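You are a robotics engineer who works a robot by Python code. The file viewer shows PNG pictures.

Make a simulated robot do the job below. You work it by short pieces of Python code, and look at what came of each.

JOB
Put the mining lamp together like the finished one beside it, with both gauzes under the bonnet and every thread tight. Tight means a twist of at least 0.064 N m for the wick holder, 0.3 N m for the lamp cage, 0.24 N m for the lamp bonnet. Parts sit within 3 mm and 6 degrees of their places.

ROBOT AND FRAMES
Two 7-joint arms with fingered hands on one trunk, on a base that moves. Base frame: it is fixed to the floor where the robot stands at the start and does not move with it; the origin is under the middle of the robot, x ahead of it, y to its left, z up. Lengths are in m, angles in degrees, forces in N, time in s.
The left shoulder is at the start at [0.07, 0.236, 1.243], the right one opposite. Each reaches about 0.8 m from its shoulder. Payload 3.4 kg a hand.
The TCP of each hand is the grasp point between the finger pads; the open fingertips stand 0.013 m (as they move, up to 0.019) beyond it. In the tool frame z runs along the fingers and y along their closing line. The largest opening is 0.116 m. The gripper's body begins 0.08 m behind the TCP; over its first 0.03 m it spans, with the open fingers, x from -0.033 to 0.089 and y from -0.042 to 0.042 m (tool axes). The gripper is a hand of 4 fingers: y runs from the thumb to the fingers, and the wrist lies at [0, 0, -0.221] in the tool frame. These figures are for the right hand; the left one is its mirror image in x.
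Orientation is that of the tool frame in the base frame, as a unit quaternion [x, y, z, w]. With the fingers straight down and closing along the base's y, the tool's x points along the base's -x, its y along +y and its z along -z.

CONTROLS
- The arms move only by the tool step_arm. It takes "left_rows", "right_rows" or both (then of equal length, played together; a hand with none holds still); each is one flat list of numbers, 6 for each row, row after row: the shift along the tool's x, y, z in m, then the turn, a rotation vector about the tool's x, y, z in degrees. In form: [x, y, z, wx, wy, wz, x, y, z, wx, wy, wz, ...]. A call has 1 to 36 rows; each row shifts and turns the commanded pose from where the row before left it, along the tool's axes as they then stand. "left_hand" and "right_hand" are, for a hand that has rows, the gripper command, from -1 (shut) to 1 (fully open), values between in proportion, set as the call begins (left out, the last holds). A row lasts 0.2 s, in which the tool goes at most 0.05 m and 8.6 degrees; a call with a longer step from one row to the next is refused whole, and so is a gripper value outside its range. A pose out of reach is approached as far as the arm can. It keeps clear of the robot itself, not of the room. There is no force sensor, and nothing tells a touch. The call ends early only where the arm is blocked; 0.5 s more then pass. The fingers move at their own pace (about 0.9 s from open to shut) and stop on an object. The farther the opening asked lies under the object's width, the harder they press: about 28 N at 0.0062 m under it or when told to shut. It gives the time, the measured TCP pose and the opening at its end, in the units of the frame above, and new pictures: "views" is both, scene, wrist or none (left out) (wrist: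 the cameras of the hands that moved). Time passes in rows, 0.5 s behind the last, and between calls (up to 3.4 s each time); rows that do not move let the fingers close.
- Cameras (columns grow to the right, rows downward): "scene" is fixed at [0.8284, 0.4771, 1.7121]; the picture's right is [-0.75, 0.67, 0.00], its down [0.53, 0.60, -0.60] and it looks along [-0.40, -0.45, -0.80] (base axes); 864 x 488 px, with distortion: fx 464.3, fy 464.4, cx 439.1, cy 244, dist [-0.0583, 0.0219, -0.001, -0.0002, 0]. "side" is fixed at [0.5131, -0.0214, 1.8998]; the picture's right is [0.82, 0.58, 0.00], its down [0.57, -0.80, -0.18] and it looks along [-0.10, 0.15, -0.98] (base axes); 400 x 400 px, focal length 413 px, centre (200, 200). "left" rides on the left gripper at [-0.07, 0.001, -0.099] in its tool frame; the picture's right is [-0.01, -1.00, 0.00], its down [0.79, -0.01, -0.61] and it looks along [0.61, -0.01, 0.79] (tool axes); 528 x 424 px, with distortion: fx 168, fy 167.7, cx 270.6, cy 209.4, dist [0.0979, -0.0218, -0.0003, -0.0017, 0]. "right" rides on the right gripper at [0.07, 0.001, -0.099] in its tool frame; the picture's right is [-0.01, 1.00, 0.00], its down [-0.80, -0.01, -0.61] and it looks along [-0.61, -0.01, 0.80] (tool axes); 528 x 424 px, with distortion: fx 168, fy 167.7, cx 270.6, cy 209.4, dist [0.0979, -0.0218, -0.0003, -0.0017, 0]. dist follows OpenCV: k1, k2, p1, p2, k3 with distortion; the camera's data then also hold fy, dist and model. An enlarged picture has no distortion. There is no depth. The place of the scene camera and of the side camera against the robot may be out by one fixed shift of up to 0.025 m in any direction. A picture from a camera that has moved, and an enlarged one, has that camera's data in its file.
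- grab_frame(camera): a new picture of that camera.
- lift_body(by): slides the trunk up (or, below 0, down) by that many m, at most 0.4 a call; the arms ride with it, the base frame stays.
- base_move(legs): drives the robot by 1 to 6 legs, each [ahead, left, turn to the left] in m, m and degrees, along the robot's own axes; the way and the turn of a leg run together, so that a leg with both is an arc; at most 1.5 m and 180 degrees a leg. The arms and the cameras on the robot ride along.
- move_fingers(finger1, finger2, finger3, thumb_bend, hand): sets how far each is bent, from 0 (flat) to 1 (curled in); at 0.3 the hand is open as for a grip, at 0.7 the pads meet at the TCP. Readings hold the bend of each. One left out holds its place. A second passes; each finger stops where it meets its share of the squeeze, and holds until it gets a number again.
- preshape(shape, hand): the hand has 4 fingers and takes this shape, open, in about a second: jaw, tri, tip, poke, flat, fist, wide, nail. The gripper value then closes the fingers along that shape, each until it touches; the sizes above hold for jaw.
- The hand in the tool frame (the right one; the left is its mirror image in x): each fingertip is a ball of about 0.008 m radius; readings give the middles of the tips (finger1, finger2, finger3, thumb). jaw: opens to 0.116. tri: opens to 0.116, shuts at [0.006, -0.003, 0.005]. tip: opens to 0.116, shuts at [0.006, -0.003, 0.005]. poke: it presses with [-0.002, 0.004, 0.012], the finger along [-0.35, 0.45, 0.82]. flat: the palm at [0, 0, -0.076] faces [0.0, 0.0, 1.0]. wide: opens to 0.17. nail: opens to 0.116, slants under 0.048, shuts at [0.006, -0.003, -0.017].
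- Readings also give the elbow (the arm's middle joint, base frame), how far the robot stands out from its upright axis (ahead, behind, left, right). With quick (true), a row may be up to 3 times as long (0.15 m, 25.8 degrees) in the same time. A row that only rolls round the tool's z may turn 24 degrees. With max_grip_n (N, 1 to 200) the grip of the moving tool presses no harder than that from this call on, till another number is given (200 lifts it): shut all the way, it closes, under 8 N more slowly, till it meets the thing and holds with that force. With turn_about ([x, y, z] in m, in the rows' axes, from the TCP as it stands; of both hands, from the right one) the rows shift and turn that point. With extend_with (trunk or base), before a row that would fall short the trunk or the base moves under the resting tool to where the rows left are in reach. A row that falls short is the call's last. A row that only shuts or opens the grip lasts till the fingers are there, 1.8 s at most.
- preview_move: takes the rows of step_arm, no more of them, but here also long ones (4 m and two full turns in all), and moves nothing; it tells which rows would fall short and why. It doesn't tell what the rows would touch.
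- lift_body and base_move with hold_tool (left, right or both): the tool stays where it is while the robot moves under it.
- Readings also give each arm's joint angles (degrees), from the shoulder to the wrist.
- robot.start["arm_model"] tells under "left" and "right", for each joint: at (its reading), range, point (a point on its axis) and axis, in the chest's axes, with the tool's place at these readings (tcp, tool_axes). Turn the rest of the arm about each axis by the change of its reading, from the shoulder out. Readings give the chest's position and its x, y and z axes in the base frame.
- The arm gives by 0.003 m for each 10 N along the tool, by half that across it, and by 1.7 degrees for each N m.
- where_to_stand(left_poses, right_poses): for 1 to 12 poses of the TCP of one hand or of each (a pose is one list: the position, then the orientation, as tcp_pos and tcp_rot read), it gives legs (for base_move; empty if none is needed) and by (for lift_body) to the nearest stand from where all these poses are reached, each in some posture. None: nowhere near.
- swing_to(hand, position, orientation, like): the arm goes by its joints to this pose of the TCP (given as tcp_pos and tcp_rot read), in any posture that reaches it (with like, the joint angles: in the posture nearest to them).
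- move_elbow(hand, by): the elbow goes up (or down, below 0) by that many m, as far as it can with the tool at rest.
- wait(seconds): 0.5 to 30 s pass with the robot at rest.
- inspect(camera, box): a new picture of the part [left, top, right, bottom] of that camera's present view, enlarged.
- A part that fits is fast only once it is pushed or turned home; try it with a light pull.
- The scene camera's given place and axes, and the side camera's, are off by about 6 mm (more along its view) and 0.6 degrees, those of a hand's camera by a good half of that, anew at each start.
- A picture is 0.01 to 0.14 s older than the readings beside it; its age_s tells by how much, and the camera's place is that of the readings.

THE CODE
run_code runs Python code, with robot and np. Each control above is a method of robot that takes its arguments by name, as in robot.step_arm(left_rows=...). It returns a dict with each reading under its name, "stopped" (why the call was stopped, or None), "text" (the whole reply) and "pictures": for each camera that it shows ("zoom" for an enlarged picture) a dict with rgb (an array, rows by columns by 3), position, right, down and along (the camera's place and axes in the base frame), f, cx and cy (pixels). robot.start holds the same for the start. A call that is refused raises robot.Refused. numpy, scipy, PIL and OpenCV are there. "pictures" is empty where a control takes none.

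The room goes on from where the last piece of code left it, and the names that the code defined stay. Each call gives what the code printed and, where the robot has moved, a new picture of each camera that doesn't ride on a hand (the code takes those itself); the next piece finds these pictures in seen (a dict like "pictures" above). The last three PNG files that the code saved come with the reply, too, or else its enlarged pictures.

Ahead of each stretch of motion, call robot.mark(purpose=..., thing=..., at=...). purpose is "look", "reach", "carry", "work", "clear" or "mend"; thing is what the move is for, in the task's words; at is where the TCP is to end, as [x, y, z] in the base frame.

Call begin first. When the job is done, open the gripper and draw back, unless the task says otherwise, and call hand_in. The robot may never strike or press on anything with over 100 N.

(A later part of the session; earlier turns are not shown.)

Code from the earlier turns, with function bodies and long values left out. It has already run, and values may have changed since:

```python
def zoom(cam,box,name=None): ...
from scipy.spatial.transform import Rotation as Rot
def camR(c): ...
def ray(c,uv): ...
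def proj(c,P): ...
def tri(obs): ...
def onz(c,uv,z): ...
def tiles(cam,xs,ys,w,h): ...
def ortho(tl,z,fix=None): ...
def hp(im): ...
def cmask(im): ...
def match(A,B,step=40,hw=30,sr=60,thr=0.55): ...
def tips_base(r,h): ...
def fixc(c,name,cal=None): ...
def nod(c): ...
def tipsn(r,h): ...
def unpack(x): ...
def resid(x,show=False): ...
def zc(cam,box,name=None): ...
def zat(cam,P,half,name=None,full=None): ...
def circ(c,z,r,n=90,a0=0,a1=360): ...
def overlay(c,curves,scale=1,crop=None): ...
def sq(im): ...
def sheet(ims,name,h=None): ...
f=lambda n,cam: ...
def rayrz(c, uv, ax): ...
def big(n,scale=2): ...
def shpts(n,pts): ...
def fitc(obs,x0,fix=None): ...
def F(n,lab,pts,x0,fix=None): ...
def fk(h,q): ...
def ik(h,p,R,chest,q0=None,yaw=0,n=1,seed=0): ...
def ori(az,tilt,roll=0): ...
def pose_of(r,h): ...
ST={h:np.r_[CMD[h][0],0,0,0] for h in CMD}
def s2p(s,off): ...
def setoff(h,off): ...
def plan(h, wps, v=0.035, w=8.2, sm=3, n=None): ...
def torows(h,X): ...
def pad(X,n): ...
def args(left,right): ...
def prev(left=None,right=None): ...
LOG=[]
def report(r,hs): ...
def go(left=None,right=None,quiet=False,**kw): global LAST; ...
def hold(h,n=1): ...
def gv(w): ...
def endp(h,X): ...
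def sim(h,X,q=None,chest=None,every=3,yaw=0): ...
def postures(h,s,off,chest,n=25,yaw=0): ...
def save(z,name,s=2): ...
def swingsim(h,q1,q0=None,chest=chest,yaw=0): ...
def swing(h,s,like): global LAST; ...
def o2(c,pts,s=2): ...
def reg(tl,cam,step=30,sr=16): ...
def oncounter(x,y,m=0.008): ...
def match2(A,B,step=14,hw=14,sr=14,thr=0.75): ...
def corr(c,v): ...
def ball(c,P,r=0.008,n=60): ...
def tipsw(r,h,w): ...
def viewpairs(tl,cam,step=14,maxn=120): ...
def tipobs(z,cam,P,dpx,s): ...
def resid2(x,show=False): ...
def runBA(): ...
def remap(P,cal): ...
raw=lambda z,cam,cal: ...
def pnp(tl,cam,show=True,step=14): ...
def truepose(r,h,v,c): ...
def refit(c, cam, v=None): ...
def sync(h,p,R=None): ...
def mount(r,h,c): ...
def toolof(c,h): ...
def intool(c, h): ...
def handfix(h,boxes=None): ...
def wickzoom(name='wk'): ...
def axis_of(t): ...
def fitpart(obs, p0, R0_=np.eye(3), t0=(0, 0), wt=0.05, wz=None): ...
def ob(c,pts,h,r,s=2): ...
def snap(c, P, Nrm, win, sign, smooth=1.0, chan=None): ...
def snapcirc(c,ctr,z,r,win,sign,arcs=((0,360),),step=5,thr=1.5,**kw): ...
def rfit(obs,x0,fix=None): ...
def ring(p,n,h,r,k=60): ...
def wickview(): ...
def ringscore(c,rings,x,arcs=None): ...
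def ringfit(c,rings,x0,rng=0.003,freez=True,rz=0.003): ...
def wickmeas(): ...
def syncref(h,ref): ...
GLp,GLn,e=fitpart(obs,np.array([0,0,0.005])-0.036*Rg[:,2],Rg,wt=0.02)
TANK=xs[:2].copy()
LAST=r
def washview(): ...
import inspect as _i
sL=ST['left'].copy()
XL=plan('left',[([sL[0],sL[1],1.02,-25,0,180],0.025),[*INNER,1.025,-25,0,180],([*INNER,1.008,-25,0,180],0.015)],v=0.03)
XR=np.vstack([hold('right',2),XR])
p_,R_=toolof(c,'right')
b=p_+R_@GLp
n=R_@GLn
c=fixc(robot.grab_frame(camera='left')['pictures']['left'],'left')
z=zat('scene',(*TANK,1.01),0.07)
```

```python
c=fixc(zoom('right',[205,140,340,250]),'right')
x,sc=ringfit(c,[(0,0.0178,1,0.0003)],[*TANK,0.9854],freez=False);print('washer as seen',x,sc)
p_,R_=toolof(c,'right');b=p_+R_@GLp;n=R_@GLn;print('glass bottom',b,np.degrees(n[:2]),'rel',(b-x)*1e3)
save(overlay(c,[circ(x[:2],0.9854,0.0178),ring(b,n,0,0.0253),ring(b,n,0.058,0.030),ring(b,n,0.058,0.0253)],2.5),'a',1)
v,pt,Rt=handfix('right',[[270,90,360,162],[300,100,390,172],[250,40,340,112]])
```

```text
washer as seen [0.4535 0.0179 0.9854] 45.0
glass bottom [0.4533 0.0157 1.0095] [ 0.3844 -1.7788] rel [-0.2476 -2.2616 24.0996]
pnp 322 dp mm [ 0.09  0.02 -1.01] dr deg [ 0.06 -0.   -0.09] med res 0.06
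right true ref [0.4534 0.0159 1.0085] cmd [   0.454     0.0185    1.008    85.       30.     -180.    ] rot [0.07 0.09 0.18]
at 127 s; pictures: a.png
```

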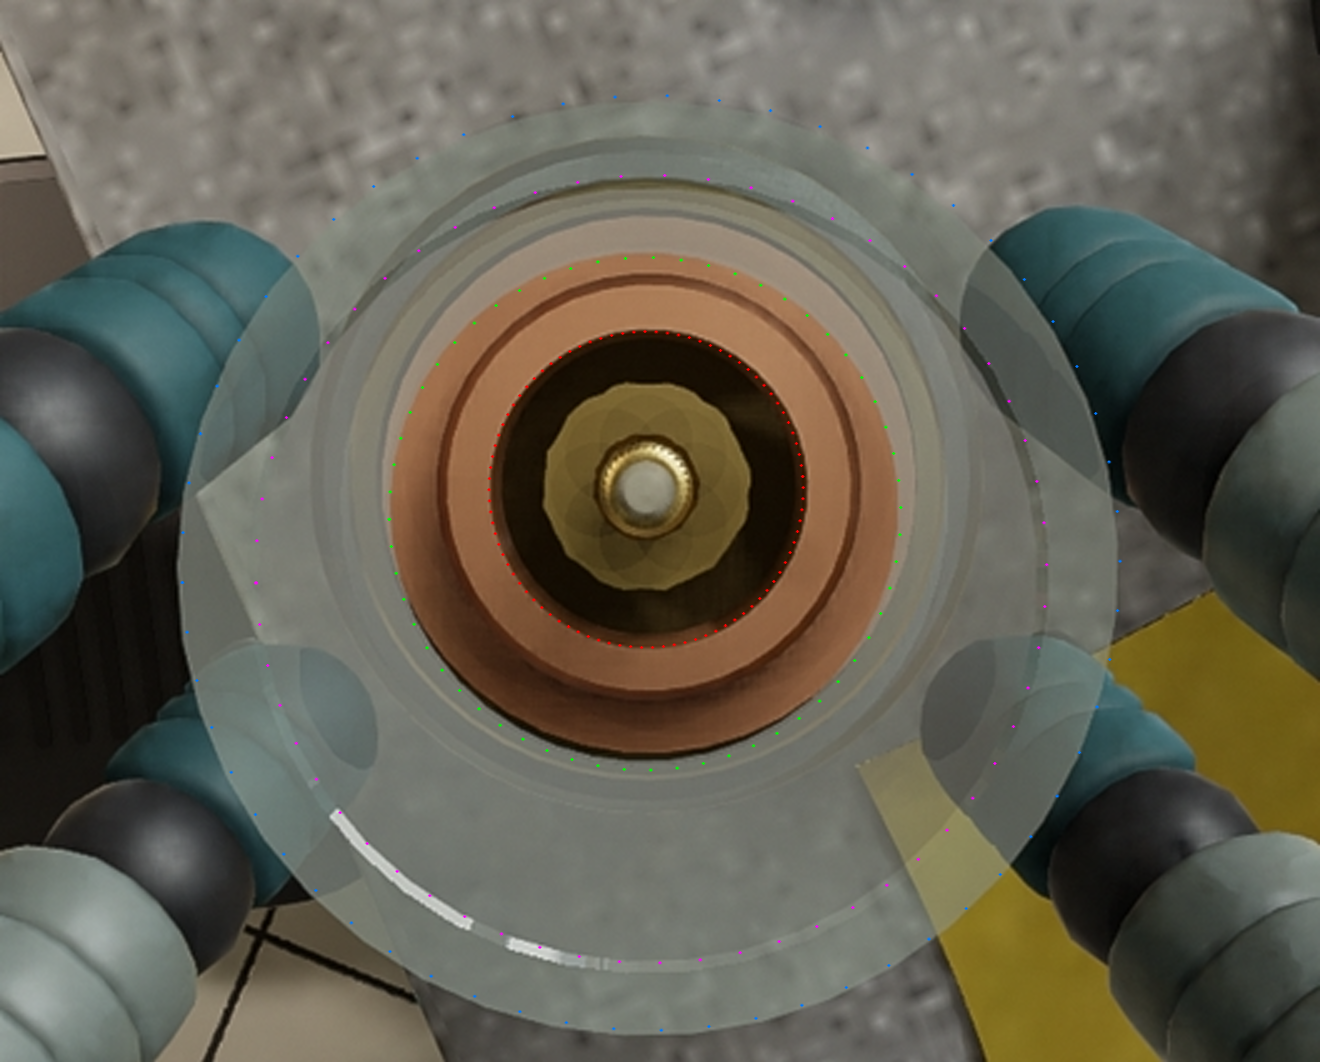

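```python
obs=ob(c,[(648,252),(390,497),(899,497),(648,760)],0,0.0253,2.5)+ob(c,[(660,100),(180,570),(1116,560),(650,1035)],0.058,0.030,2.5)
b2,n2,e=fitpart(obs,b,wt=0.0,wz=0.3);print(b2,np.degrees(n2[:2]),e,'rel',(b2-x)*1e3)
print(R_.T@(b2-p_),R_.T@n2)
```

```text
[0.4533 0.0163 1.0094] [ 0.1201 -2.8756] 0.2091852830893296 rel [-0.2115 -1.6231 23.9747]
[-0.0166 -0.      0.0368] [ 0.4561  0.0046 -0.8899]
at 127 s; pictures: none, as the robot has not moved
```

```python
GLp=R_.T@(b2-p_);GLn=R_.T@n2;setoff('right',GLp)
s=ST['right'].copy();print(s)
g=s+[0.0002,0.0014,0,0,-2.8,0];g[2]=0.989
XR=plan('right',[(g,0.006)])
XL=plan('left',[([INNER[0],INNER[1]+0.0005,0.955,-25,0,180],0.016)])
robot.mark(purpose='carry',thing='glass',at=endp('right',XR))
r=go(left=XL,right=XR,left_hand=gv(0.045))
def glassview():
    c=fixc(zoom('right',[205,140,340,250]),'right')
    x,sc=ringfit(c,[(0,0.0178,1,0.0003)],[*TANK,0.9854],freez=False)
    p_,R_=toolof(c,'right');b=p_+R_@GLp;n=R_@GLn;print('glass bottom',b,np.degrees(n[:2]),'rel',(b-x)*1e3)
    save(overlay(c,[circ(x[:2],0.9854,0.0178),ring(b,n,0,0.0253),ring(b,n,0.058,0.030),ring(b,n,0.058,0.0253)],2),'a',1)
    z=zat('scene',(*TANK,1.0),0.055);save(overlay(z,[circ(TANK,0.98,0.0311),ring(b,n,0,0.030),ring(b,n,0.058,0.030)],1.5),'c',1)
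glassview()
c=fixc(zoom('left',[170,90,370,250]),'left')
save(overlay(c,[circ(INNER,0.9167,0.030),circ(INNER,0.9896,0.0165)],2),'b',1)
```

```text
[   0.4541    0.0192    1.0079   85.       30.     -180.    ]
left tcp [0.4206 0.1423 0.9593] err mm [ 1.4 -0.4 -0.7] rot err [-0.06  0.25 -0.18] w 0.0449
   q [49.1, 51.0, -83.7, 128.6, 54.1, -85.8, -37.7] elbow [0.3322, 0.4318, 1.2189] tips [[-0.0186, 0.0302, 0.0041], [0.0194, 0.0298, 0.0039], [0.0189, -0.0299, 0.0035], [-0.0189, -0.03, 0.0044]]
right tcp [0.4535 0.0179 1.0309] err mm [-0.6 -0.7  1.6] rot err [-0.11  0.04 -0.33] w 0.0469
   q [96.2, 31.7, -119.2, 123.6, -106.2, 38.9, -78.3] elbow [0.426, -0.3593, 1.3572] tips [[0.0198, 0.0291, 0.0041], [-0.0195, 0.0315, 0.0039], [-0.0185, -0.0307, 0.0039], [0.0177, -0.0303, 0.0041]]
t 128.3 stopped None chest [0.1149, 0.0001, 1.3455]
glass bottom [0.4526 0.0188 0.9898] [0.2235 0.063 ] rel [-0.3013  0.2621  4.3851]
at 128 s; pictures: scene, side, a.png, c.png, b.png
```

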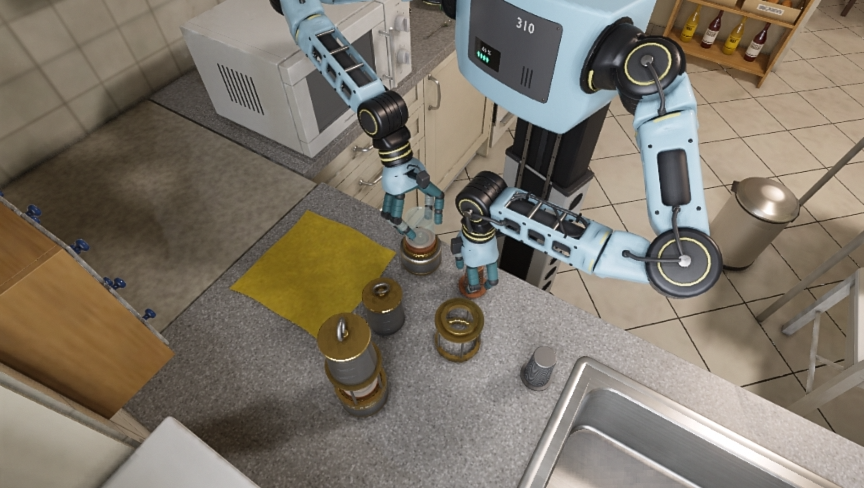

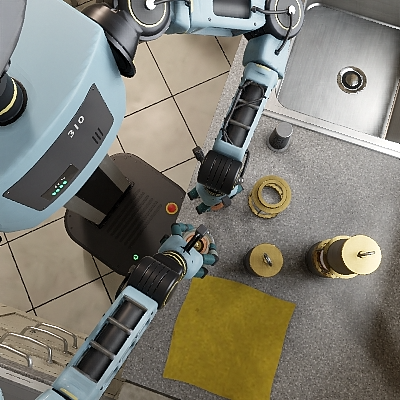

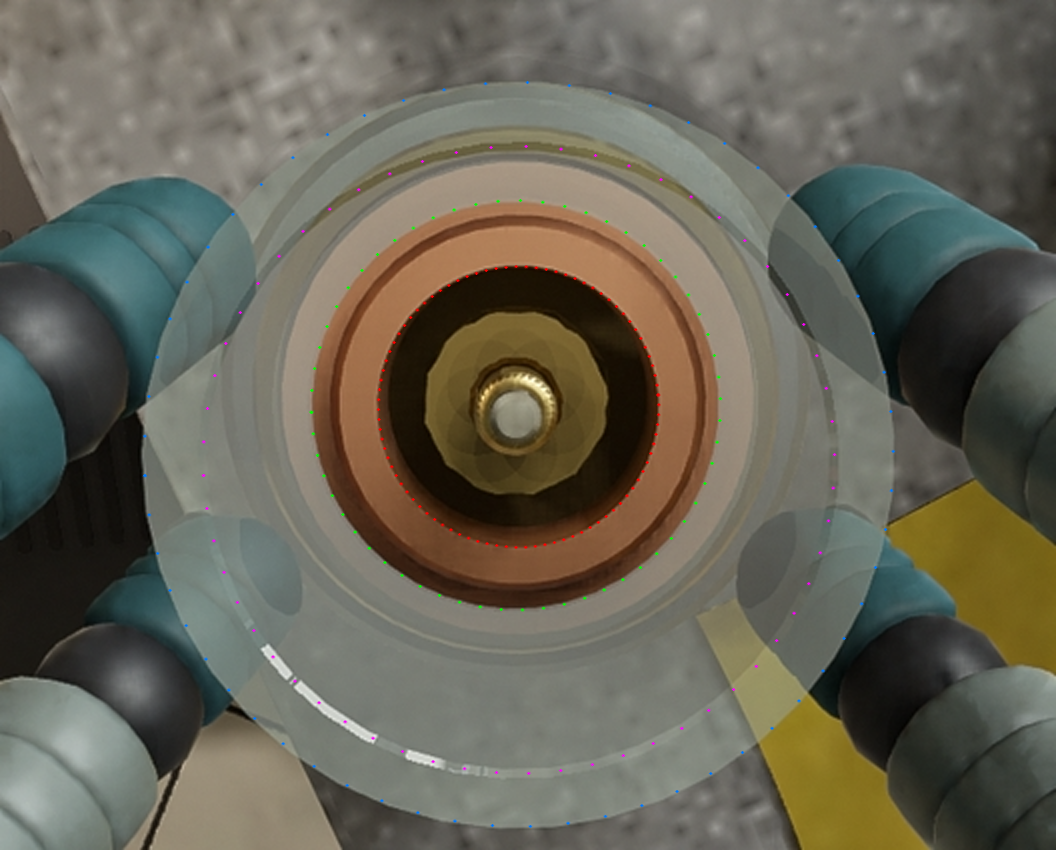

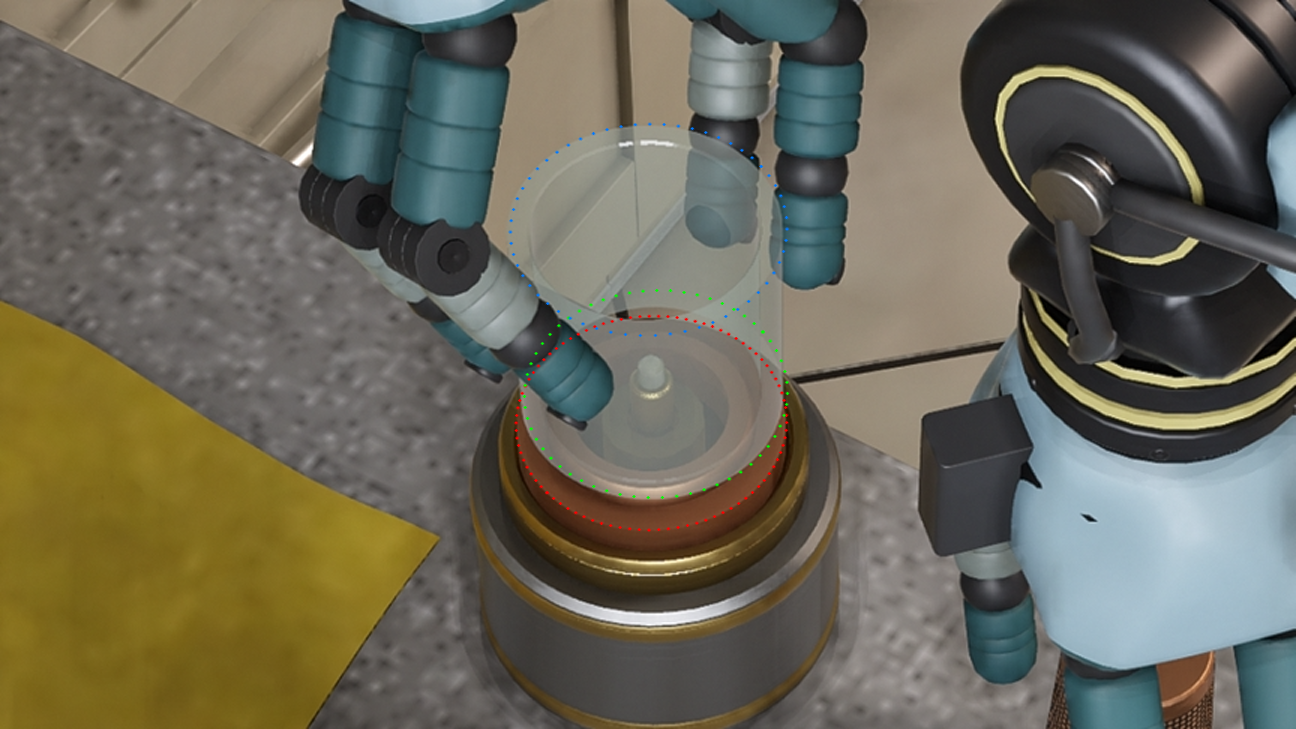

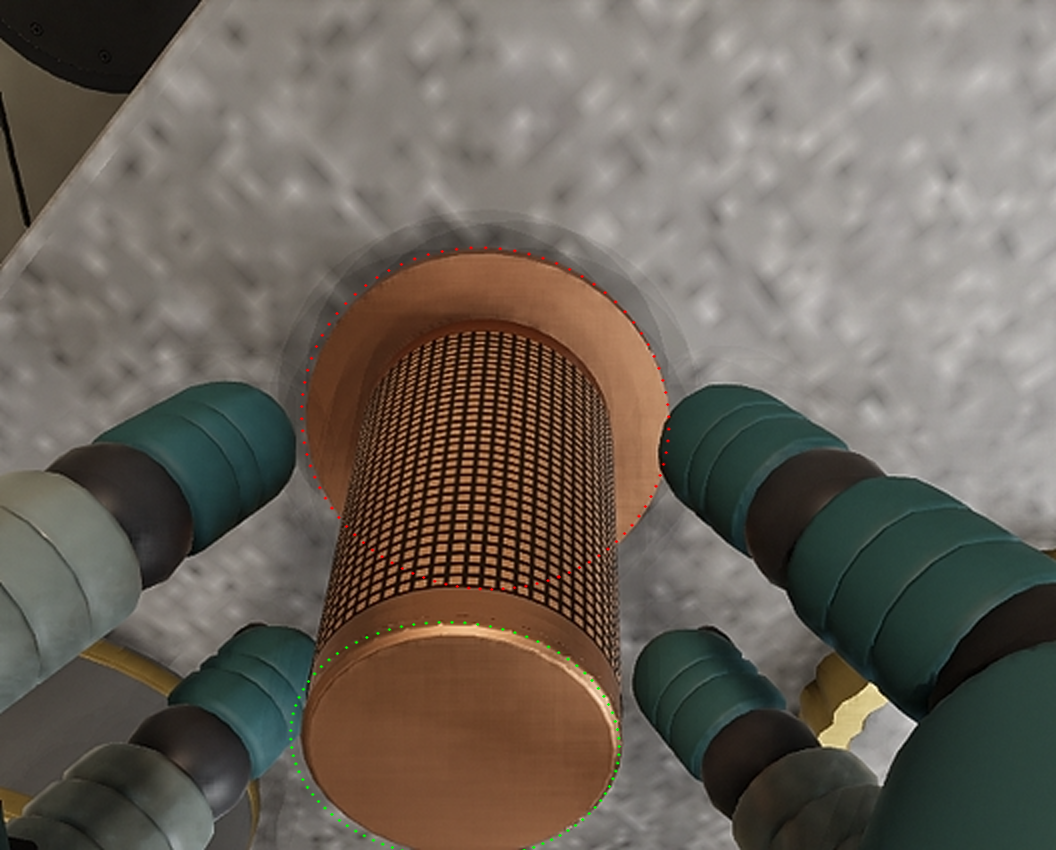

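```python
g=ST['right']+[0.0002,-0.0002,0,0,0,0];g[2]=0.9785
XR=plan('right',[(g,0.003)])
XL=hold('left',len(XR))
robot.mark(purpose='carry',thing='glass',at=endp('right',XR))
r=go(left=XL,right=XR,left_hand=-1,max_grip_n=8)
glassview()
c=fixc(zoom('left',[170,100,370,260]),'left')
save(overlay(c,[circ(INNER,0.9167,0.030),circ(INNER,0.9896,0.0165)],2),'b',1)
```

```text
left tcp [0.4204 0.1423 0.9596] err mm [ 1.2 -0.4 -0.4] rot err [-0.06  0.25 -0.18] w 0.0155
   q [49.1, 51.0, -83.7, 128.6, 54.1, -85.8, -37.7] elbow [0.3312, 0.4307, 1.2207] tips [[-0.0192, 0.0185, 0.0036], [0.0186, 0.0164, 0.0046], [0.0193, -0.0116, 0.0043], [-0.0194, -0.0134, 0.0047]]
right tcp [0.4553 0.0171 1.0194] err mm [ 1.  -1.3  0.6] rot err [-0.11  0.04 -0.33] w 0.0465
   q [94.7, 31.2, -119.8, 122.5, -107.8, 38.1, -78.1] elbow [0.4269, -0.3595, 1.3501] tips [[0.0198, 0.0291, 0.0041], [-0.0195, 0.0315, 0.0039], [-0.0185, -0.0307, 0.0039], [0.0191, -0.0305, 0.0049]]
t 130.7 stopped None chest [0.1148, 0.0, 1.3455]
glass bottom [0.4538 0.0195 0.9783] [ 0.218  -0.0721] rel [ 0.538   0.1505 -7.0523]
at 131 s; pictures: scene, side, a.png, c.png, b.png
```

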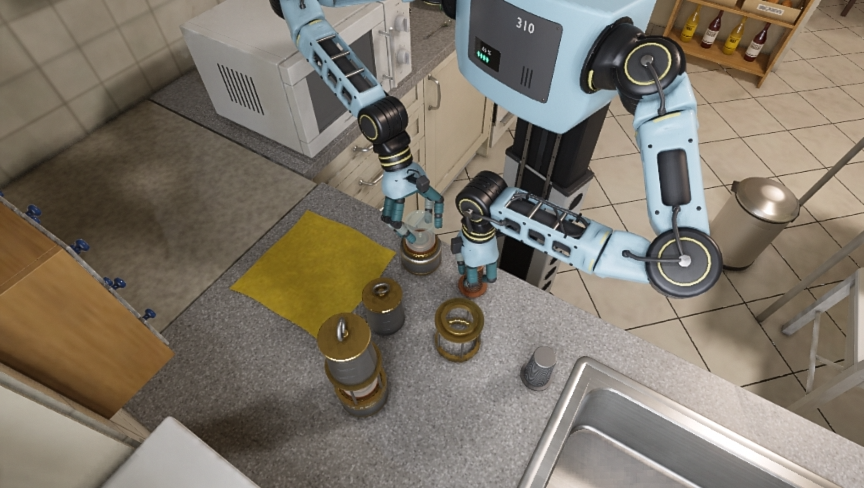

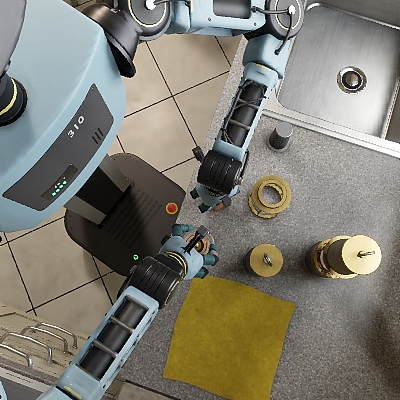

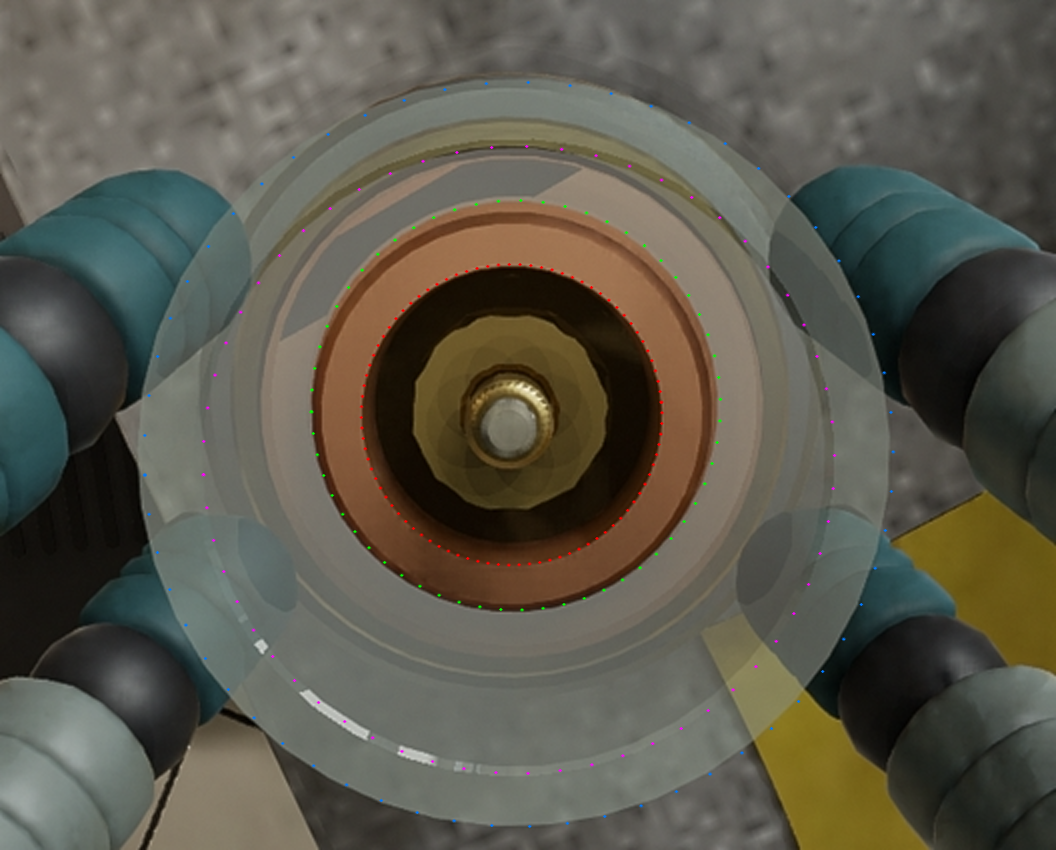

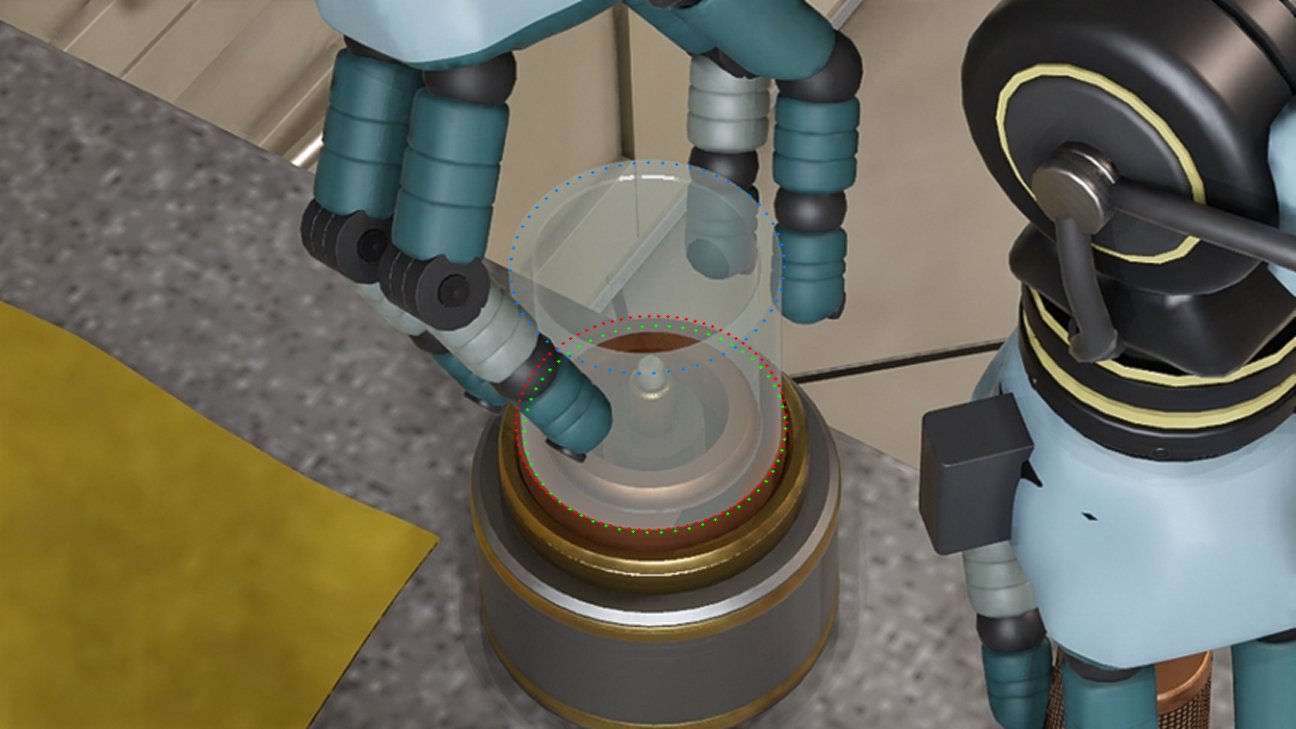

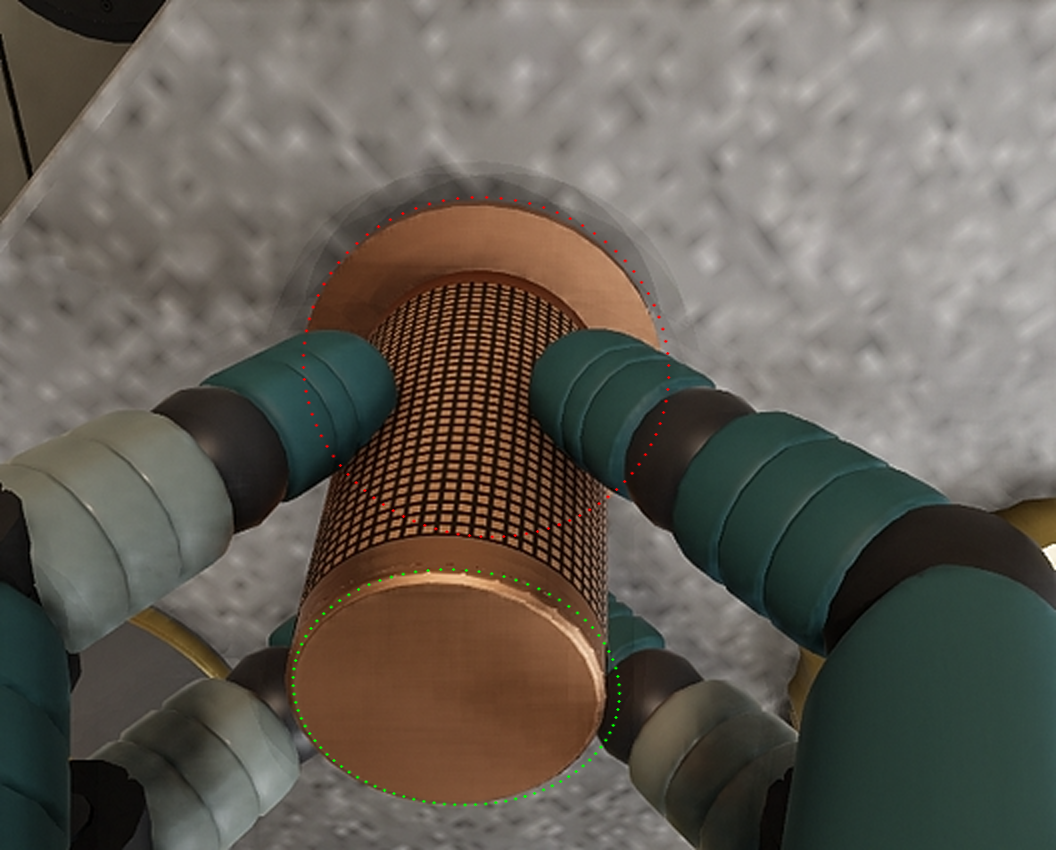

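```python
for i,(r,cm) in enumerate(LOG):
    print(i,r['time'],np.round(r['left_tcp_pos'],3),np.round(Rot.from_quat(r['left_tcp_rot']).as_matrix()[:,2],2),r['left_gripper_width'],'|',np.round(r['right_tcp_pos'],3),np.round(Rot.from_quat(r['right_tcp_rot']).as_matrix()[:,2],2),r['right_gripper_width'])
for h in ['left','right']: print([j['range'] for j in robot.start['arm_model'][h]['joints']] if 'joints' in robot.start['arm_model'][h] else robot.start['arm_model'][h])
```

```text
0 4.5 [0.404 0.249 1.266] [ 0.  0. -1.] 0.1158 | [ 0.448 -0.169  1.121] [-0.03  0.08 -1.  ] 0.0401
1 13.7 [0.448 0.021 0.953] [ 0.97 -0.08 -0.21] 0.1092 | [ 0.474 -0.225  0.952] [-0.08 -0.01 -1.  ] 0.0401
2 15.6 [0.449 0.019 0.94 ] [ 0.97 -0.09 -0.22] 0.1092 | [ 0.495 -0.246  0.926] [-0.08  0.   -1.  ] 0.0401
3 16.6 [0.449 0.019 0.94 ] [ 0.97 -0.09 -0.22] 0.0854 | [ 0.495 -0.246  0.925] [-0.08  0.01 -1.  ] 0.0402
4 17.9 [0.45  0.019 0.939] [ 0.97 -0.09 -0.22] 0.0775 | [ 0.494 -0.247  0.925] [-0.08  0.01 -1.  ] 0.0175
5 19.3 [0.45  0.019 0.939] [ 0.97 -0.09 -0.22] 0.0775 | [ 0.494 -0.246  0.948] [-0.08  0.01 -1.  ] 0.0171
6 24.7 [0.45  0.019 0.939] [ 0.97 -0.09 -0.22] 0.0773 | [0.468 0.005 1.006] [ 0.06 -0.05 -1.  ] 0.0171
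7 25.9 [0.45  0.019 0.939] [ 0.97 -0.09 -0.22] 0.0773 | [0.468 0.006 0.994] [ 0.06 -0.05 -1.  ] 0.0171
8 27.1 [0.45  0.019 0.939] [ 0.97 -0.09 -0.22] 0.0773 | [0.468 0.006 0.989] [ 0.06 -0.05 -1.  ] 0.0171
9 32.9 [0.45  0.02  0.939] [ 0.97 -0.09 -0.22] 0.077 | [0.436 0.025 0.988] [-0.08  0.02 -1.  ] 0.017
10 39.0 [0.45  0.02  0.939] [ 0.97 -0.09 -0.22] 0.077 | [0.471 0.021 0.988] [ 0.08  0.02 -1.  ] 0.017
11 40.3 [0.45  0.02  0.939] [ 0.97 -0.09 -0.22] 0.077 | [0.472 0.022 0.988] [ 0.08  0.02 -1.  ] 0.0171
12 46.2 [0.451 0.019 0.939] [ 0.97 -0.09 -0.22] 0.0768 | [0.465 0.006 0.991] [ 0.05 -0.06 -1.  ] 0.037
13 47.4 [0.451 0.02  0.939] [ 0.97 -0.09 -0.22] 0.077 | [0.466 0.004 0.987] [ 0.05 -0.06 -1.  ] 0.037
14 49.0 [0.45  0.02  0.939] [ 0.97 -0.09 -0.22] 0.077 | [0.466 0.004 0.987] [ 0.05 -0.06 -1.  ] 0.0181
15 53.2 [0.45  0.02  0.939] [ 0.97 -0.09 -0.22] 0.077 | [0.436 0.023 0.987] [-0.08  0.02 -1.  ] 0.0175
16 58.0 [0.45  0.02  0.939] [ 0.97 -0.09 -0.22] 0.077 | [0.472 0.022 0.986] [ 0.08  0.01 -1.  ] 0.0176
17 63.5 [0.45  0.02  0.939] [ 0.97 -0.09 -0.22] 0.0771 | [0.464 0.004 0.987] [ 0.04 -0.06 -1.  ] 0.0342
18 64.7 [0.45  0.02  0.939] [ 0.97 -0.09 -0.22] 0.0771 | [0.465 0.004 0.987] [ 0.04 -0.06 -1.  ] 0.0185
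19 68.8 [0.45  0.02  0.939] [ 0.97 -0.09 -0.22] 0.0771 | [0.436 0.022 0.987] [-0.08  0.02 -1.  ] 0.0184
20 73.5 [0.45  0.02  0.939] [ 0.97 -0.09 -0.22] 0.0768 | [0.472 0.021 0.987] [ 0.09  0.01 -1.  ] 0.0179
21 79.0 [0.45  0.02  0.939] [ 0.97 -0.09 -0.22] 0.0767 | [0.465 0.003 0.987] [ 0.05 -0.06 -1.  ] 0.0347
22 80.0 [0.45  0.02  0.939] [ 0.97 -0.09 -0.22] 0.0767 | [0.465 0.003 0.986] [ 0.05 -0.06 -1.  ] 0.0212
23 84.4 [0.45  0.02  0.939] [ 0.97 -0.09 -0.22] 0.0767 | [0.437 0.023 0.987] [-0.08  0.02 -1.  ] 0.018
24 87.4 [0.451 0.018 0.94 ] [ 0.97 -0.1  -0.22] 0.0768 | [0.454 0.04  0.989] [ 0.    0.09 -1.  ] 0.0174
25 91.9 [0.448 0.02  0.94 ] [ 0.97 -0.09 -0.22] 0.0768 | [ 0.489 -0.086  1.117] [-0.    0.01 -1.  ] 0.0376
26 97.0 [0.49  0.29  1.094] [ 0.17 -0.02 -0.99] 0.1043 | [ 0.488 -0.084  1.115] [-0.    0.01 -1.  ] 0.0376
27 103.9 [0.697 0.302 0.946] [-0.01 -0.   -1.  ] 0.066 | [ 0.769 -0.013  0.988] [ 0.47  0.17 -0.87] 0.0727
28 105.4 [0.699 0.303 0.923] [-0.01 -0.   -1.  ] 0.066 | [ 0.781 -0.007  0.95 ] [ 0.47  0.17 -0.87] 0.0727
29 107.2 [0.697 0.303 0.923] [-0. -0. -1.] 0.0466 | [ 0.782 -0.008  0.95 ] [ 0.46  0.17 -0.87] 0.0466
30 108.5 [0.698 0.302 0.943] [-0.01 -0.   -1.  ] 0.0463 | [ 0.781 -0.008  0.97 ] [ 0.47  0.17 -0.87] 0.0466
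31 115.1 [0.452 0.021 1.026] [-0.  0. -1.] 0.0459 | [ 0.627 -0.123  1.08 ] [ 0.35  0.35 -0.87] 0.0467
32 116.9 [0.453 0.02  0.989] [-0.  0. -1.] 0.0459 | [ 0.627 -0.123  1.08 ] [ 0.35  0.35 -0.87] 0.0466
33 118.0 [0.455 0.021 0.988] [-0.01  0.   -1.  ] 0.0459 | [ 0.627 -0.123  1.08 ] [ 0.35  0.35 -0.87] 0.0465
34 119.4 [0.454 0.02  0.988] [-0.01 -0.01 -1.  ] 0.0459 | [ 0.627 -0.123  1.08 ] [ 0.35  0.35 -0.87] 0.0465
35 120.7 [0.453 0.02  0.986] [-0.01 -0.   -1.  ] 0.0461 | [ 0.627 -0.123  1.08 ] [ 0.35  0.35 -0.87] 0.0465
36 122.6 [0.453 0.021 0.986] [-0.  0. -1.] 0.0659 | [ 0.627 -0.123  1.08 ] [ 0.35  0.35 -0.87] 0.0465
37 126.6 [0.42  0.141 1.013] [-0. -0. -1.] 0.0659 | [0.454 0.013 1.049] [ 0.04  0.5  -0.87] 0.0469
38 128.3 [0.421 0.142 0.959] [-0. -0. -1.] 0.0449 | [0.454 0.018 1.031] [ 0.04  0.45 -0.89] 0.0469
39 130.7 [0.42  0.142 0.96 ] [-0. -0. -1.] 0.0155 | [0.455 0.017 1.019] [ 0.04  0.45 -0.89] 0.0465
{'at': [-19.56, 133.26, 46.21, 101.02, -46.38, 97.71, -50.86], 'range': [[-66.0, 170.0], [-23.0, 147.0], [-147.0, 147.0], [2.0, 144.0], [-164.0, 164.0], [-115.0, 115.0], [-172.0, 172.0]], 'point': [[0.0672, 0.1685, 0.0003], [0.0672, 0.2354, 0.0004], [0.0859, 0.2951, 0.0534], [0.1533, 0.4203, 0.1849], [0.2389, 0.3773, 0.2178], [0.3975, 0.2484, 0.246], [0.3977, 0.2484, 0.191]], 'axis': [[0.0, -1.0, -0.0006], [0.9431, 0.0002, -0.3326], [-0.2279, -0.7279, -0.6467], [0.5132, 0.4746, -0.7151], [-0.7686, 0.6249, -0.1368], [0.6306, 0.7761, 0.003], [-0.0039, -0.0006, 1.0]], 'slides': [False, False, False, False, False, False, False], 'tcp': [0.3984, 0.2485, 0.0246], 'tool_axes': [[-1.0, -0.0009, -0.0039], [-0.0009, 1.0, 0.0006], [0.0039, 0.0006, -1.0]]}
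{'at': [127.89, 30.88, -89.42, 108.08, -52.66, 98.24, 170.2], 'range': [[-66.0, 170.0], [-23.0, 147.0], [-147.0, 147.0], [2.0, 144.0], [-164.0, 164.0], [-115.0, 115.0], [-172.0, 172.0]], 'point': [[0.0672, -0.1699, 0.0001], [0.0672, -0.2368, 0.0001], [0.1227, -0.2789, 0.0434], [0.2636, -0.3527, 0.1539], [0.3019, -0.2643, 0.1852], [0.3367, -0.0631, 0.2151], [0.3369, -0.0631, 0.1601]], 'axis': [[0.0, -1.0, -0.0006], [0.6159, 0.0005, -0.7878], [0.6761, -0.5135, 0.5283], [-0.62, -0.0092, 0.7846], [0.1686, 0.975, 0.1446], [-0.9853, 0.1709, -0.0035], [0.0036, 0.0008, -1.0]], 'slides': [False, False, False, False, False, False, False], 'tcp': [0.3375, -0.0629, -0.0063], 'tool_axes': [[-1.0, 0.0008, -0.0036], [0.0008, 1.0, 0.0008], [0.0036, 0.0008, -1.0]]}
at 131 s; pictures: none, as the robot has not moved
```

```python
ch=np.array(LAST['chest position'])
for az,tl in [(40,80),(55,80),(30,80)]:
  for roll in (-180,0):
    print('az',az,'tilt',tl,'roll',roll);postures('right',[*TANK,0.9388,az,tl,roll],[0,0,0.005],ch,n=14)
```

```text
az 40 tilt 80 roll -180
   [ -25.   24.  -42.  105. -141.  -11. -128.] [ 0.094 -0.329  1.102] margin 23
   [ -21.   27.  -46.  105. -125.  -14. -141.] [ 0.108 -0.342  1.102] margin 31
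   [ -28.   20.  -38.  105. -164.   -9. -108.] [ 0.08  -0.315  1.102] margin 0
   [ -19.   29.  -49.  105. -117.  -16. -146.] [ 0.119 -0.349  1.103] margin 26
   [ -18.   29.  -50.  105. -116.  -17. -147.] [ 0.121 -0.351  1.103] margin 25
   [168. 147. 122. 105.  75.  22.  27.] [ 0.146 -0.365  1.105] margin 0
   [-33.  13. -30. 105. 142. -11. -60.] [ 0.056 -0.283  1.105] margin 22
   [170. 146. 120. 105.  78.  24.  26.] [ 0.155 -0.37   1.106] margin 0
   [-35.   9. -27. 105. -54.  14. 133.] [ 0.047 -0.267  1.108] margin 31
   [-37.   6. -24. 105. -64.  17. 140.] [ 0.04  -0.252  1.111] margin 29
   [  18.   40.  -94.  105.  -82.  -45. -156.] [ 0.253 -0.389  1.128] margin 16
   [  29.   38. -106.  105.  -77.  -53. -154.] [ 0.287 -0.384  1.138] margin 18
   [  46.   31. -126.  105.  113.   66.   31.] [ 0.348 -0.358  1.163] margin 21
az 40 tilt 80 roll 0
   [ -25.   23.  -41.  105.   35.   10. -124.] [ 0.091 -0.326  1.102] margin 39
   [ -26.   22.  -40.  105. -150.  -10.   60.] [ 0.088 -0.323  1.102] margin 14
   [ -19.   29.  -49.  105.   62.   16. -145.] [ 0.118 -0.349  1.103] margin 27
   [ 168.  147.  122.  105.   75.   22. -153.] [ 0.146 -0.365  1.105] margin 0
   [-37.   6. -24. 105. -63.  16. -41.] [ 0.04  -0.253  1.11 ] margin 29
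   [-40.  -4. -17. 105. -79.  25. -32.] [ 0.027 -0.211  1.12 ] margin 19
   [ 11.  39. -85. 105. -86. -40.  24.] [ 0.228 -0.389  1.121] margin 39
   [  19.   40.  -94.  105.   98.   46. -156.] [ 0.256 -0.389  1.128] margin 16
az 55 tilt 80 roll -180
   [-23.  24. -33. 104. 120. -19. -28.] [ 0.103 -0.333  1.1  ] margin 40
   [-21.  26. -36. 104. -53.  16. 147.] [ 0.113 -0.343  1.102] margin 25
   [-20.  28. -38. 104. -48.  15. 143.] [ 0.118 -0.349  1.103] margin 29
   [166. 146. 133. 104. -13.  11. 114.] [ 0.145 -0.372  1.109] margin 1
   [170. 144. 128. 104.   9.  11.  95.] [ 0.16  -0.381  1.113] margin 0
   [170. 144. 128. 104.   9.  11.  95.] [ 0.16  -0.381  1.113] margin 0
   [  -9.   37.  -53.  104. -164.  -11.  -91.] [ 0.164 -0.384  1.114] margin 0
   [   0.   41.  -64.  104. -132.  -15. -118.] [ 0.195 -0.398  1.123] margin 32
   [  37.   43. -108.  104.  -91.  -38. -138.] [ 0.305 -0.404  1.165] margin 34
   [  56.   34. -133.  104.  102.   55.   44.] [ 0.37  -0.372  1.197] margin 14
az 55 tilt 80 roll 0
   [-30.  12. -22. 104. -80.  30. -18.] [ 0.072 -0.282  1.098] margin 35
   [-31.   9. -19. 104. -84.  33. -17.] [ 0.066 -0.269  1.098] margin 32
   [-25.  21. -30. 104. -67.  21. -24.] [ 0.094 -0.321  1.099] margin 40
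   [-20.  28. -38. 104. -46.  15. -38.] [ 0.12  -0.35   1.103] margin 40
   [165. 147. 135. 104. 161. -11. 120.] [ 0.141 -0.369  1.108] margin 0
   [167. 146. 133. 104. -11.  11. -67.] [ 0.146 -0.373  1.109] margin 1
   [  -5.   39.  -58.  104. -148.  -12.   75.] [ 0.177 -0.391  1.118] margin 16
   [  62.   29. -141.  104.  107.   61. -134.] [ 0.392 -0.352  1.209] margin 6
az 30 tilt 80 roll -180
   [ -31.   14.  -39.  104. -133.  -16. -144.] [ 0.062 -0.287  1.103] margin 28
   [ -32.   14.  -38.  104. -135.  -15. -142.] [ 0.06  -0.285  1.104] margin 29
   [ -32.   13.  -38.  104. -137.  -15. -140.] [ 0.058 -0.282  1.104] margin 27
   [ -36.    8.  -32.  104. -164.  -12. -118.] [ 0.042 -0.259  1.11 ] margin 0
   [  22.   34. -101.  104.  -74.  -61. -160.] [ 0.267 -0.364  1.117] margin 12
   [-39.   2. -27. 104. 159. -12. -86.] [ 0.028 -0.232  1.118] margin 5
   [  24.   33. -104.  104.  -72.  -63. -160.] [ 0.277 -0.362  1.12 ] margin 12
   [-43.  -7. -20. 104. -56.  18. 122.] [ 0.016 -0.191  1.131] margin 16
   [  45.   24. -128.  104.  121.   80.   28.] [ 0.351 -0.329  1.149] margin 19
az 30 tilt 80 roll 0
   [ -27.   19.  -45.  104.   63.   21. -155.] [ 0.082 -0.308  1.099] margin 17
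   [ -32.   14.  -38.  104. -136.  -15.   39.] [ 0.059 -0.284  1.104] margin 28
   [ -32.   13.  -37.  104.   42.   15. -140.] [ 0.058 -0.282  1.104] margin 32
   [   6.   34.  -83.  104.   97.   50. -163.] [ 0.211 -0.366  1.104] margin 9
   [ -35.   10.  -34.  104. -153.  -13.   53.] [ 0.047 -0.268  1.108] margin 11
   [ 12.  34. -90. 104. -79. -54.  18.] [ 0.231 -0.367  1.108] margin 40
   [-45. -11. -18. 104. -64.  21. -53.] [ 0.014 -0.177  1.136] margin 12
   [-47. -18. -14. 104. -75.  27. -48.] [ 0.013 -0.147  1.148] margin 5
at 131 s; pictures: none, as the robot has not moved
```

```python
def mwdist(P):
    a=np.array([0.465,-0.40]);d=np.array([0.07,-0.50])-a;L=np.linalg.norm(d);d/=L;n=np.array([d[1],-d[0]]);
    if n[1]<0:n=-n
    e=P[:2]-a;f=max(e@n,0);t=e@d;s=max(-t,0,t-L);zz=max(P[2]-1.18,0)
    return np.sqrt(f*f+s*s+zz*zz)
def swsim(h,q0,q1,ch,k=11):
    for t in np.linspace(0,1,k):
        p,R,P=fk(h,np.array(q0)+(np.array(q1)-np.array(q0))*t);p=p+ch;P=P+ch
        print(round(t,1),p.round(3),'z',R[:,2].round(2),'x',R[:,0].round(2),'elb',P[3].round(2),'wr',P[5].round(2),'mw',round(mwdist(P[3]),3),'tank',round(np.linalg.norm(p[:2]-TANK),3))
TIP=np.array([0,0,0.005])
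def side(az,back,z,tilt,roll=-180): return np.array([TANK[0]-back*np.cos(np.radians(az)),TANK[1]-back*np.sin(np.radians(az)),z,az,tilt,roll])
q0=np.array(LAST['right_joint angles'])
s1=np.array([0.445,-0.075,1.06,80,35,-180]);p,R=s2p(s1,TIP);e,q1,P=ik('right',p,R,ch,q0)[0];print(q1.round(0),P[3])
for az,like in [(35,[-30,15,-38,105,-125,-15,-145]),(35,[-36,8,-28,105,-60,17,135]),(30,[-10,25,-60,105,-95,-30,-155])]:
    s2=side(az,0.07,0.955,80);p,R=s2p(s2,TIP);e,q2,P=ik('right',p,R,ch,like)[0];print(az,e,q2.round(0),P[3].round(3),P[5].round(3))
    swsim('right',q1,q2,ch)
```

```text
[ 101.   63. -125.  138. -102.   35.  -97.] [ 0.3274 -0.47    1.3575]
35 3.315383720117111e-05 [ -37.   32.  -42.  114. -129.  -21. -141.] [ 0.054 -0.365  1.139] [ 0.214 -0.149  0.994]
0.0 [ 0.445 -0.078  1.064] z [ 0.1   0.56 -0.82] x [0.14 0.81 0.57] elb [ 0.33 -0.47  1.36] wr [ 0.42 -0.2   1.25] mw 0.177 tank 0.097
0.1 [ 0.43  -0.038  1.054] z [ 0.05  0.67 -0.74] x [0.07 0.74 0.67] elb [ 0.34 -0.46  1.33] wr [ 0.42 -0.19  1.22] mw 0.145 tank 0.061
0.2 [0.415 0.002 1.051] z [ 0.02  0.78 -0.63] x [0.02 0.63 0.78] elb [ 0.34 -0.45  1.29] wr [ 0.41 -0.17  1.19] mw 0.108 tank 0.042
0.3 [0.402 0.038 1.053] z [ 0.02  0.87 -0.5 ] x [-0.    0.5   0.87] elb [ 0.34 -0.44  1.25] wr [ 0.4  -0.15  1.16] mw 0.068 tank 0.055
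0.4 [0.395 0.067 1.06 ] z [ 0.05  0.93 -0.36] x [0.   0.36 0.93] elb [ 0.32 -0.43  1.21] wr [ 0.38 -0.14  1.14] mw 0.03 tank 0.076
0.5 [0.395 0.085 1.066] z [ 0.13  0.97 -0.22] x [0.01 0.22 0.98] elb [ 0.29 -0.42  1.17] wr [ 0.37 -0.13  1.11] mw 0.023 tank 0.089
0.6 [0.402 0.091 1.067] z [ 0.25  0.96 -0.11] x [0.03 0.11 0.99] elb [ 0.26 -0.41  1.14] wr [ 0.35 -0.12  1.09] mw 0.043 tank 0.09
0.7 [0.411 0.083 1.057] z [ 0.39  0.92 -0.04] x [0.04 0.03 1.  ] elb [ 0.21 -0.4   1.12] wr [ 0.32 -0.12  1.07] mw 0.065 tank 0.077
0.8 [0.418 0.06  1.034] z [ 0.55  0.83 -0.03] x [ 0.06 -0.    1.  ] elb [ 0.16 -0.39  1.12] wr [ 0.3  -0.12  1.04] mw 0.088 tank 0.055
0.9 [0.414 0.024 0.999] z [ 0.7   0.71 -0.08] x [0.09 0.02 1.  ] elb [ 0.11 -0.38  1.12] wr [ 0.26 -0.13  1.02] mw 0.111 tank 0.041
1.0 [ 0.393 -0.024  0.956] z [ 0.81  0.56 -0.17] x [0.14 0.1  0.98] elb [ 0.05 -0.37  1.14] wr [ 0.21 -0.15  0.99] mw 0.134 tank 0.075
35 0.005939898004169128 [-52.   9. -22. 114. -40.  19. 115.] [-0.015 -0.27   1.156] [ 0.214 -0.149  0.994]
0.0 [ 0.445 -0.078  1.064] z [ 0.1   0.56 -0.82] x [0.14 0.81 0.57] elb [ 0.33 -0.47  1.36] wr [ 0.42 -0.2   1.25] mw 0.177 tank 0.097
0.1 [ 0.402 -0.03   1.053] z [-0.07  0.66 -0.75] x [0.57 0.64 0.51] elb [ 0.35 -0.45  1.32] wr [ 0.42 -0.17  1.22] mw 0.142 tank 0.071
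0.2 [0.36  0.021 1.058] z [-0.21  0.75 -0.63] x [0.89 0.41 0.21] elb [ 0.36 -0.44  1.28] wr [ 0.41 -0.15  1.2 ] mw 0.096 tank 0.094
0.3 [0.326 0.068 1.078] z [-0.3   0.84 -0.45] x [ 0.94  0.19 -0.27] elb [ 0.35 -0.42  1.23] wr [ 0.39 -0.12  1.18] mw 0.047 tank 0.137
0.4 [0.309 0.107 1.11 ] z [-0.32  0.92 -0.23] x [ 0.67  0.04 -0.74] elb [ 0.33 -0.4   1.18] wr [ 0.38 -0.1   1.16] mw 0.037 tank 0.17
0.5 [0.314 0.134 1.142] z [-0.24  0.97 -0.01] x [ 0.12  0.02 -0.99] elb [ 0.29 -0.38  1.13] wr [ 0.37 -0.08  1.14] mw 0.067 tank 0.181
0.6 [0.341 0.143 1.161] z [-0.07  0.98  0.16] x [-0.49  0.11 -0.86] elb [ 0.24 -0.35  1.1 ] wr [ 0.36 -0.08  1.12] mw 0.1 tank 0.168
0.7 [0.379 0.131 1.154] z [0.17 0.95 0.26] x [-0.9   0.26 -0.36] elb [ 0.17 -0.33  1.09] wr [ 0.34 -0.08  1.1 ] mw 0.136 tank 0.135
0.8 [0.414 0.099 1.114] z [0.43 0.87 0.23] x [-0.88  0.36  0.31] elb [ 0.11 -0.31  1.09] wr [ 0.32 -0.09  1.06] mw 0.173 tank 0.09
0.9 [0.425 0.046 1.044] z [0.67 0.74 0.08] x [-0.46  0.32  0.83] elb [ 0.04 -0.29  1.11] wr [ 0.28 -0.12  1.03] mw 0.21 tank 0.04
1.0 [ 0.393 -0.024  0.956] z [ 0.81  0.56 -0.17] x [0.14 0.1  0.98] elb [-0.01 -0.27  1.16] wr [ 0.21 -0.15  0.99] mw 0.245 tank 0.075
30 4.72853460089764e-05 [ -22.   39.  -63.  113. -102.  -40. -160.] [ 0.11  -0.387  1.127] [ 0.2   -0.128  0.994]
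0.0 [ 0.445 -0.078  1.064] z [ 0.1   0.56 -0.82] x [0.14 0.81 0.57] elb [ 0.33 -0.47  1.36] wr [ 0.42 -0.2   1.25] mw 0.177 tank 0.097
0.1 [ 0.429 -0.04   1.054] z [ 0.05  0.68 -0.73] x [0.08 0.72 0.69] elb [ 0.34 -0.46  1.33] wr [ 0.42 -0.19  1.22] mw 0.149 tank 0.064
0.2 [ 0.415 -0.004  1.05 ] z [ 0.02  0.79 -0.61] x [0.05 0.61 0.79] elb [ 0.34 -0.46  1.3 ] wr [ 0.41 -0.18  1.19] mw 0.116 tank 0.045
0.3 [0.404 0.027 1.05 ] z [ 0.02  0.88 -0.47] x [0.04 0.47 0.88] elb [ 0.34 -0.45  1.26] wr [ 0.4  -0.17  1.16] mw 0.082 tank 0.051
0.4 [0.397 0.052 1.053] z [ 0.07  0.94 -0.33] x [0.04 0.33 0.94] elb [ 0.33 -0.44  1.23] wr [ 0.38 -0.16  1.13] mw 0.047 tank 0.066
0.5 [0.397 0.068 1.055] z [ 0.16  0.97 -0.2 ] x [0.05 0.2  0.98] elb [ 0.31 -0.43  1.19] wr [ 0.36 -0.15  1.1 ] mw 0.017 tank 0.076
0.6 [0.401 0.073 1.052] z [ 0.29  0.95 -0.1 ] x [0.06 0.09 0.99] elb [ 0.28 -0.42  1.17] wr [ 0.34 -0.14  1.07] mw 0.025 tank 0.077
0.7 [0.407 0.068 1.041] z [ 0.44  0.9  -0.04] x [0.06 0.02 1.  ] elb [ 0.24 -0.41  1.14] wr [ 0.31 -0.13  1.05] mw 0.042 tank 0.068
0.8 [0.41  0.05  1.021] z [ 0.6   0.8  -0.04] x [ 0.07 -0.01  1.  ] elb [ 0.2  -0.4   1.13] wr [ 0.28 -0.13  1.03] mw 0.06 tank 0.054
0.9 [0.406 0.021 0.992] z [ 0.74  0.66 -0.08] x [0.1  0.02 1.  ] elb [ 0.16 -0.4   1.12] wr [ 0.24 -0.13  1.01] mw 0.079 tank 0.048
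1.0 [ 0.389 -0.019  0.956] z [ 0.85  0.49 -0.17] x [0.15 0.09 0.98] elb [ 0.11 -0.39  1.13] wr [ 0.2  -0.13  0.99] mw 0.099 tank 0.075
at 131 s; pictures: none, as the robot has not moved
```

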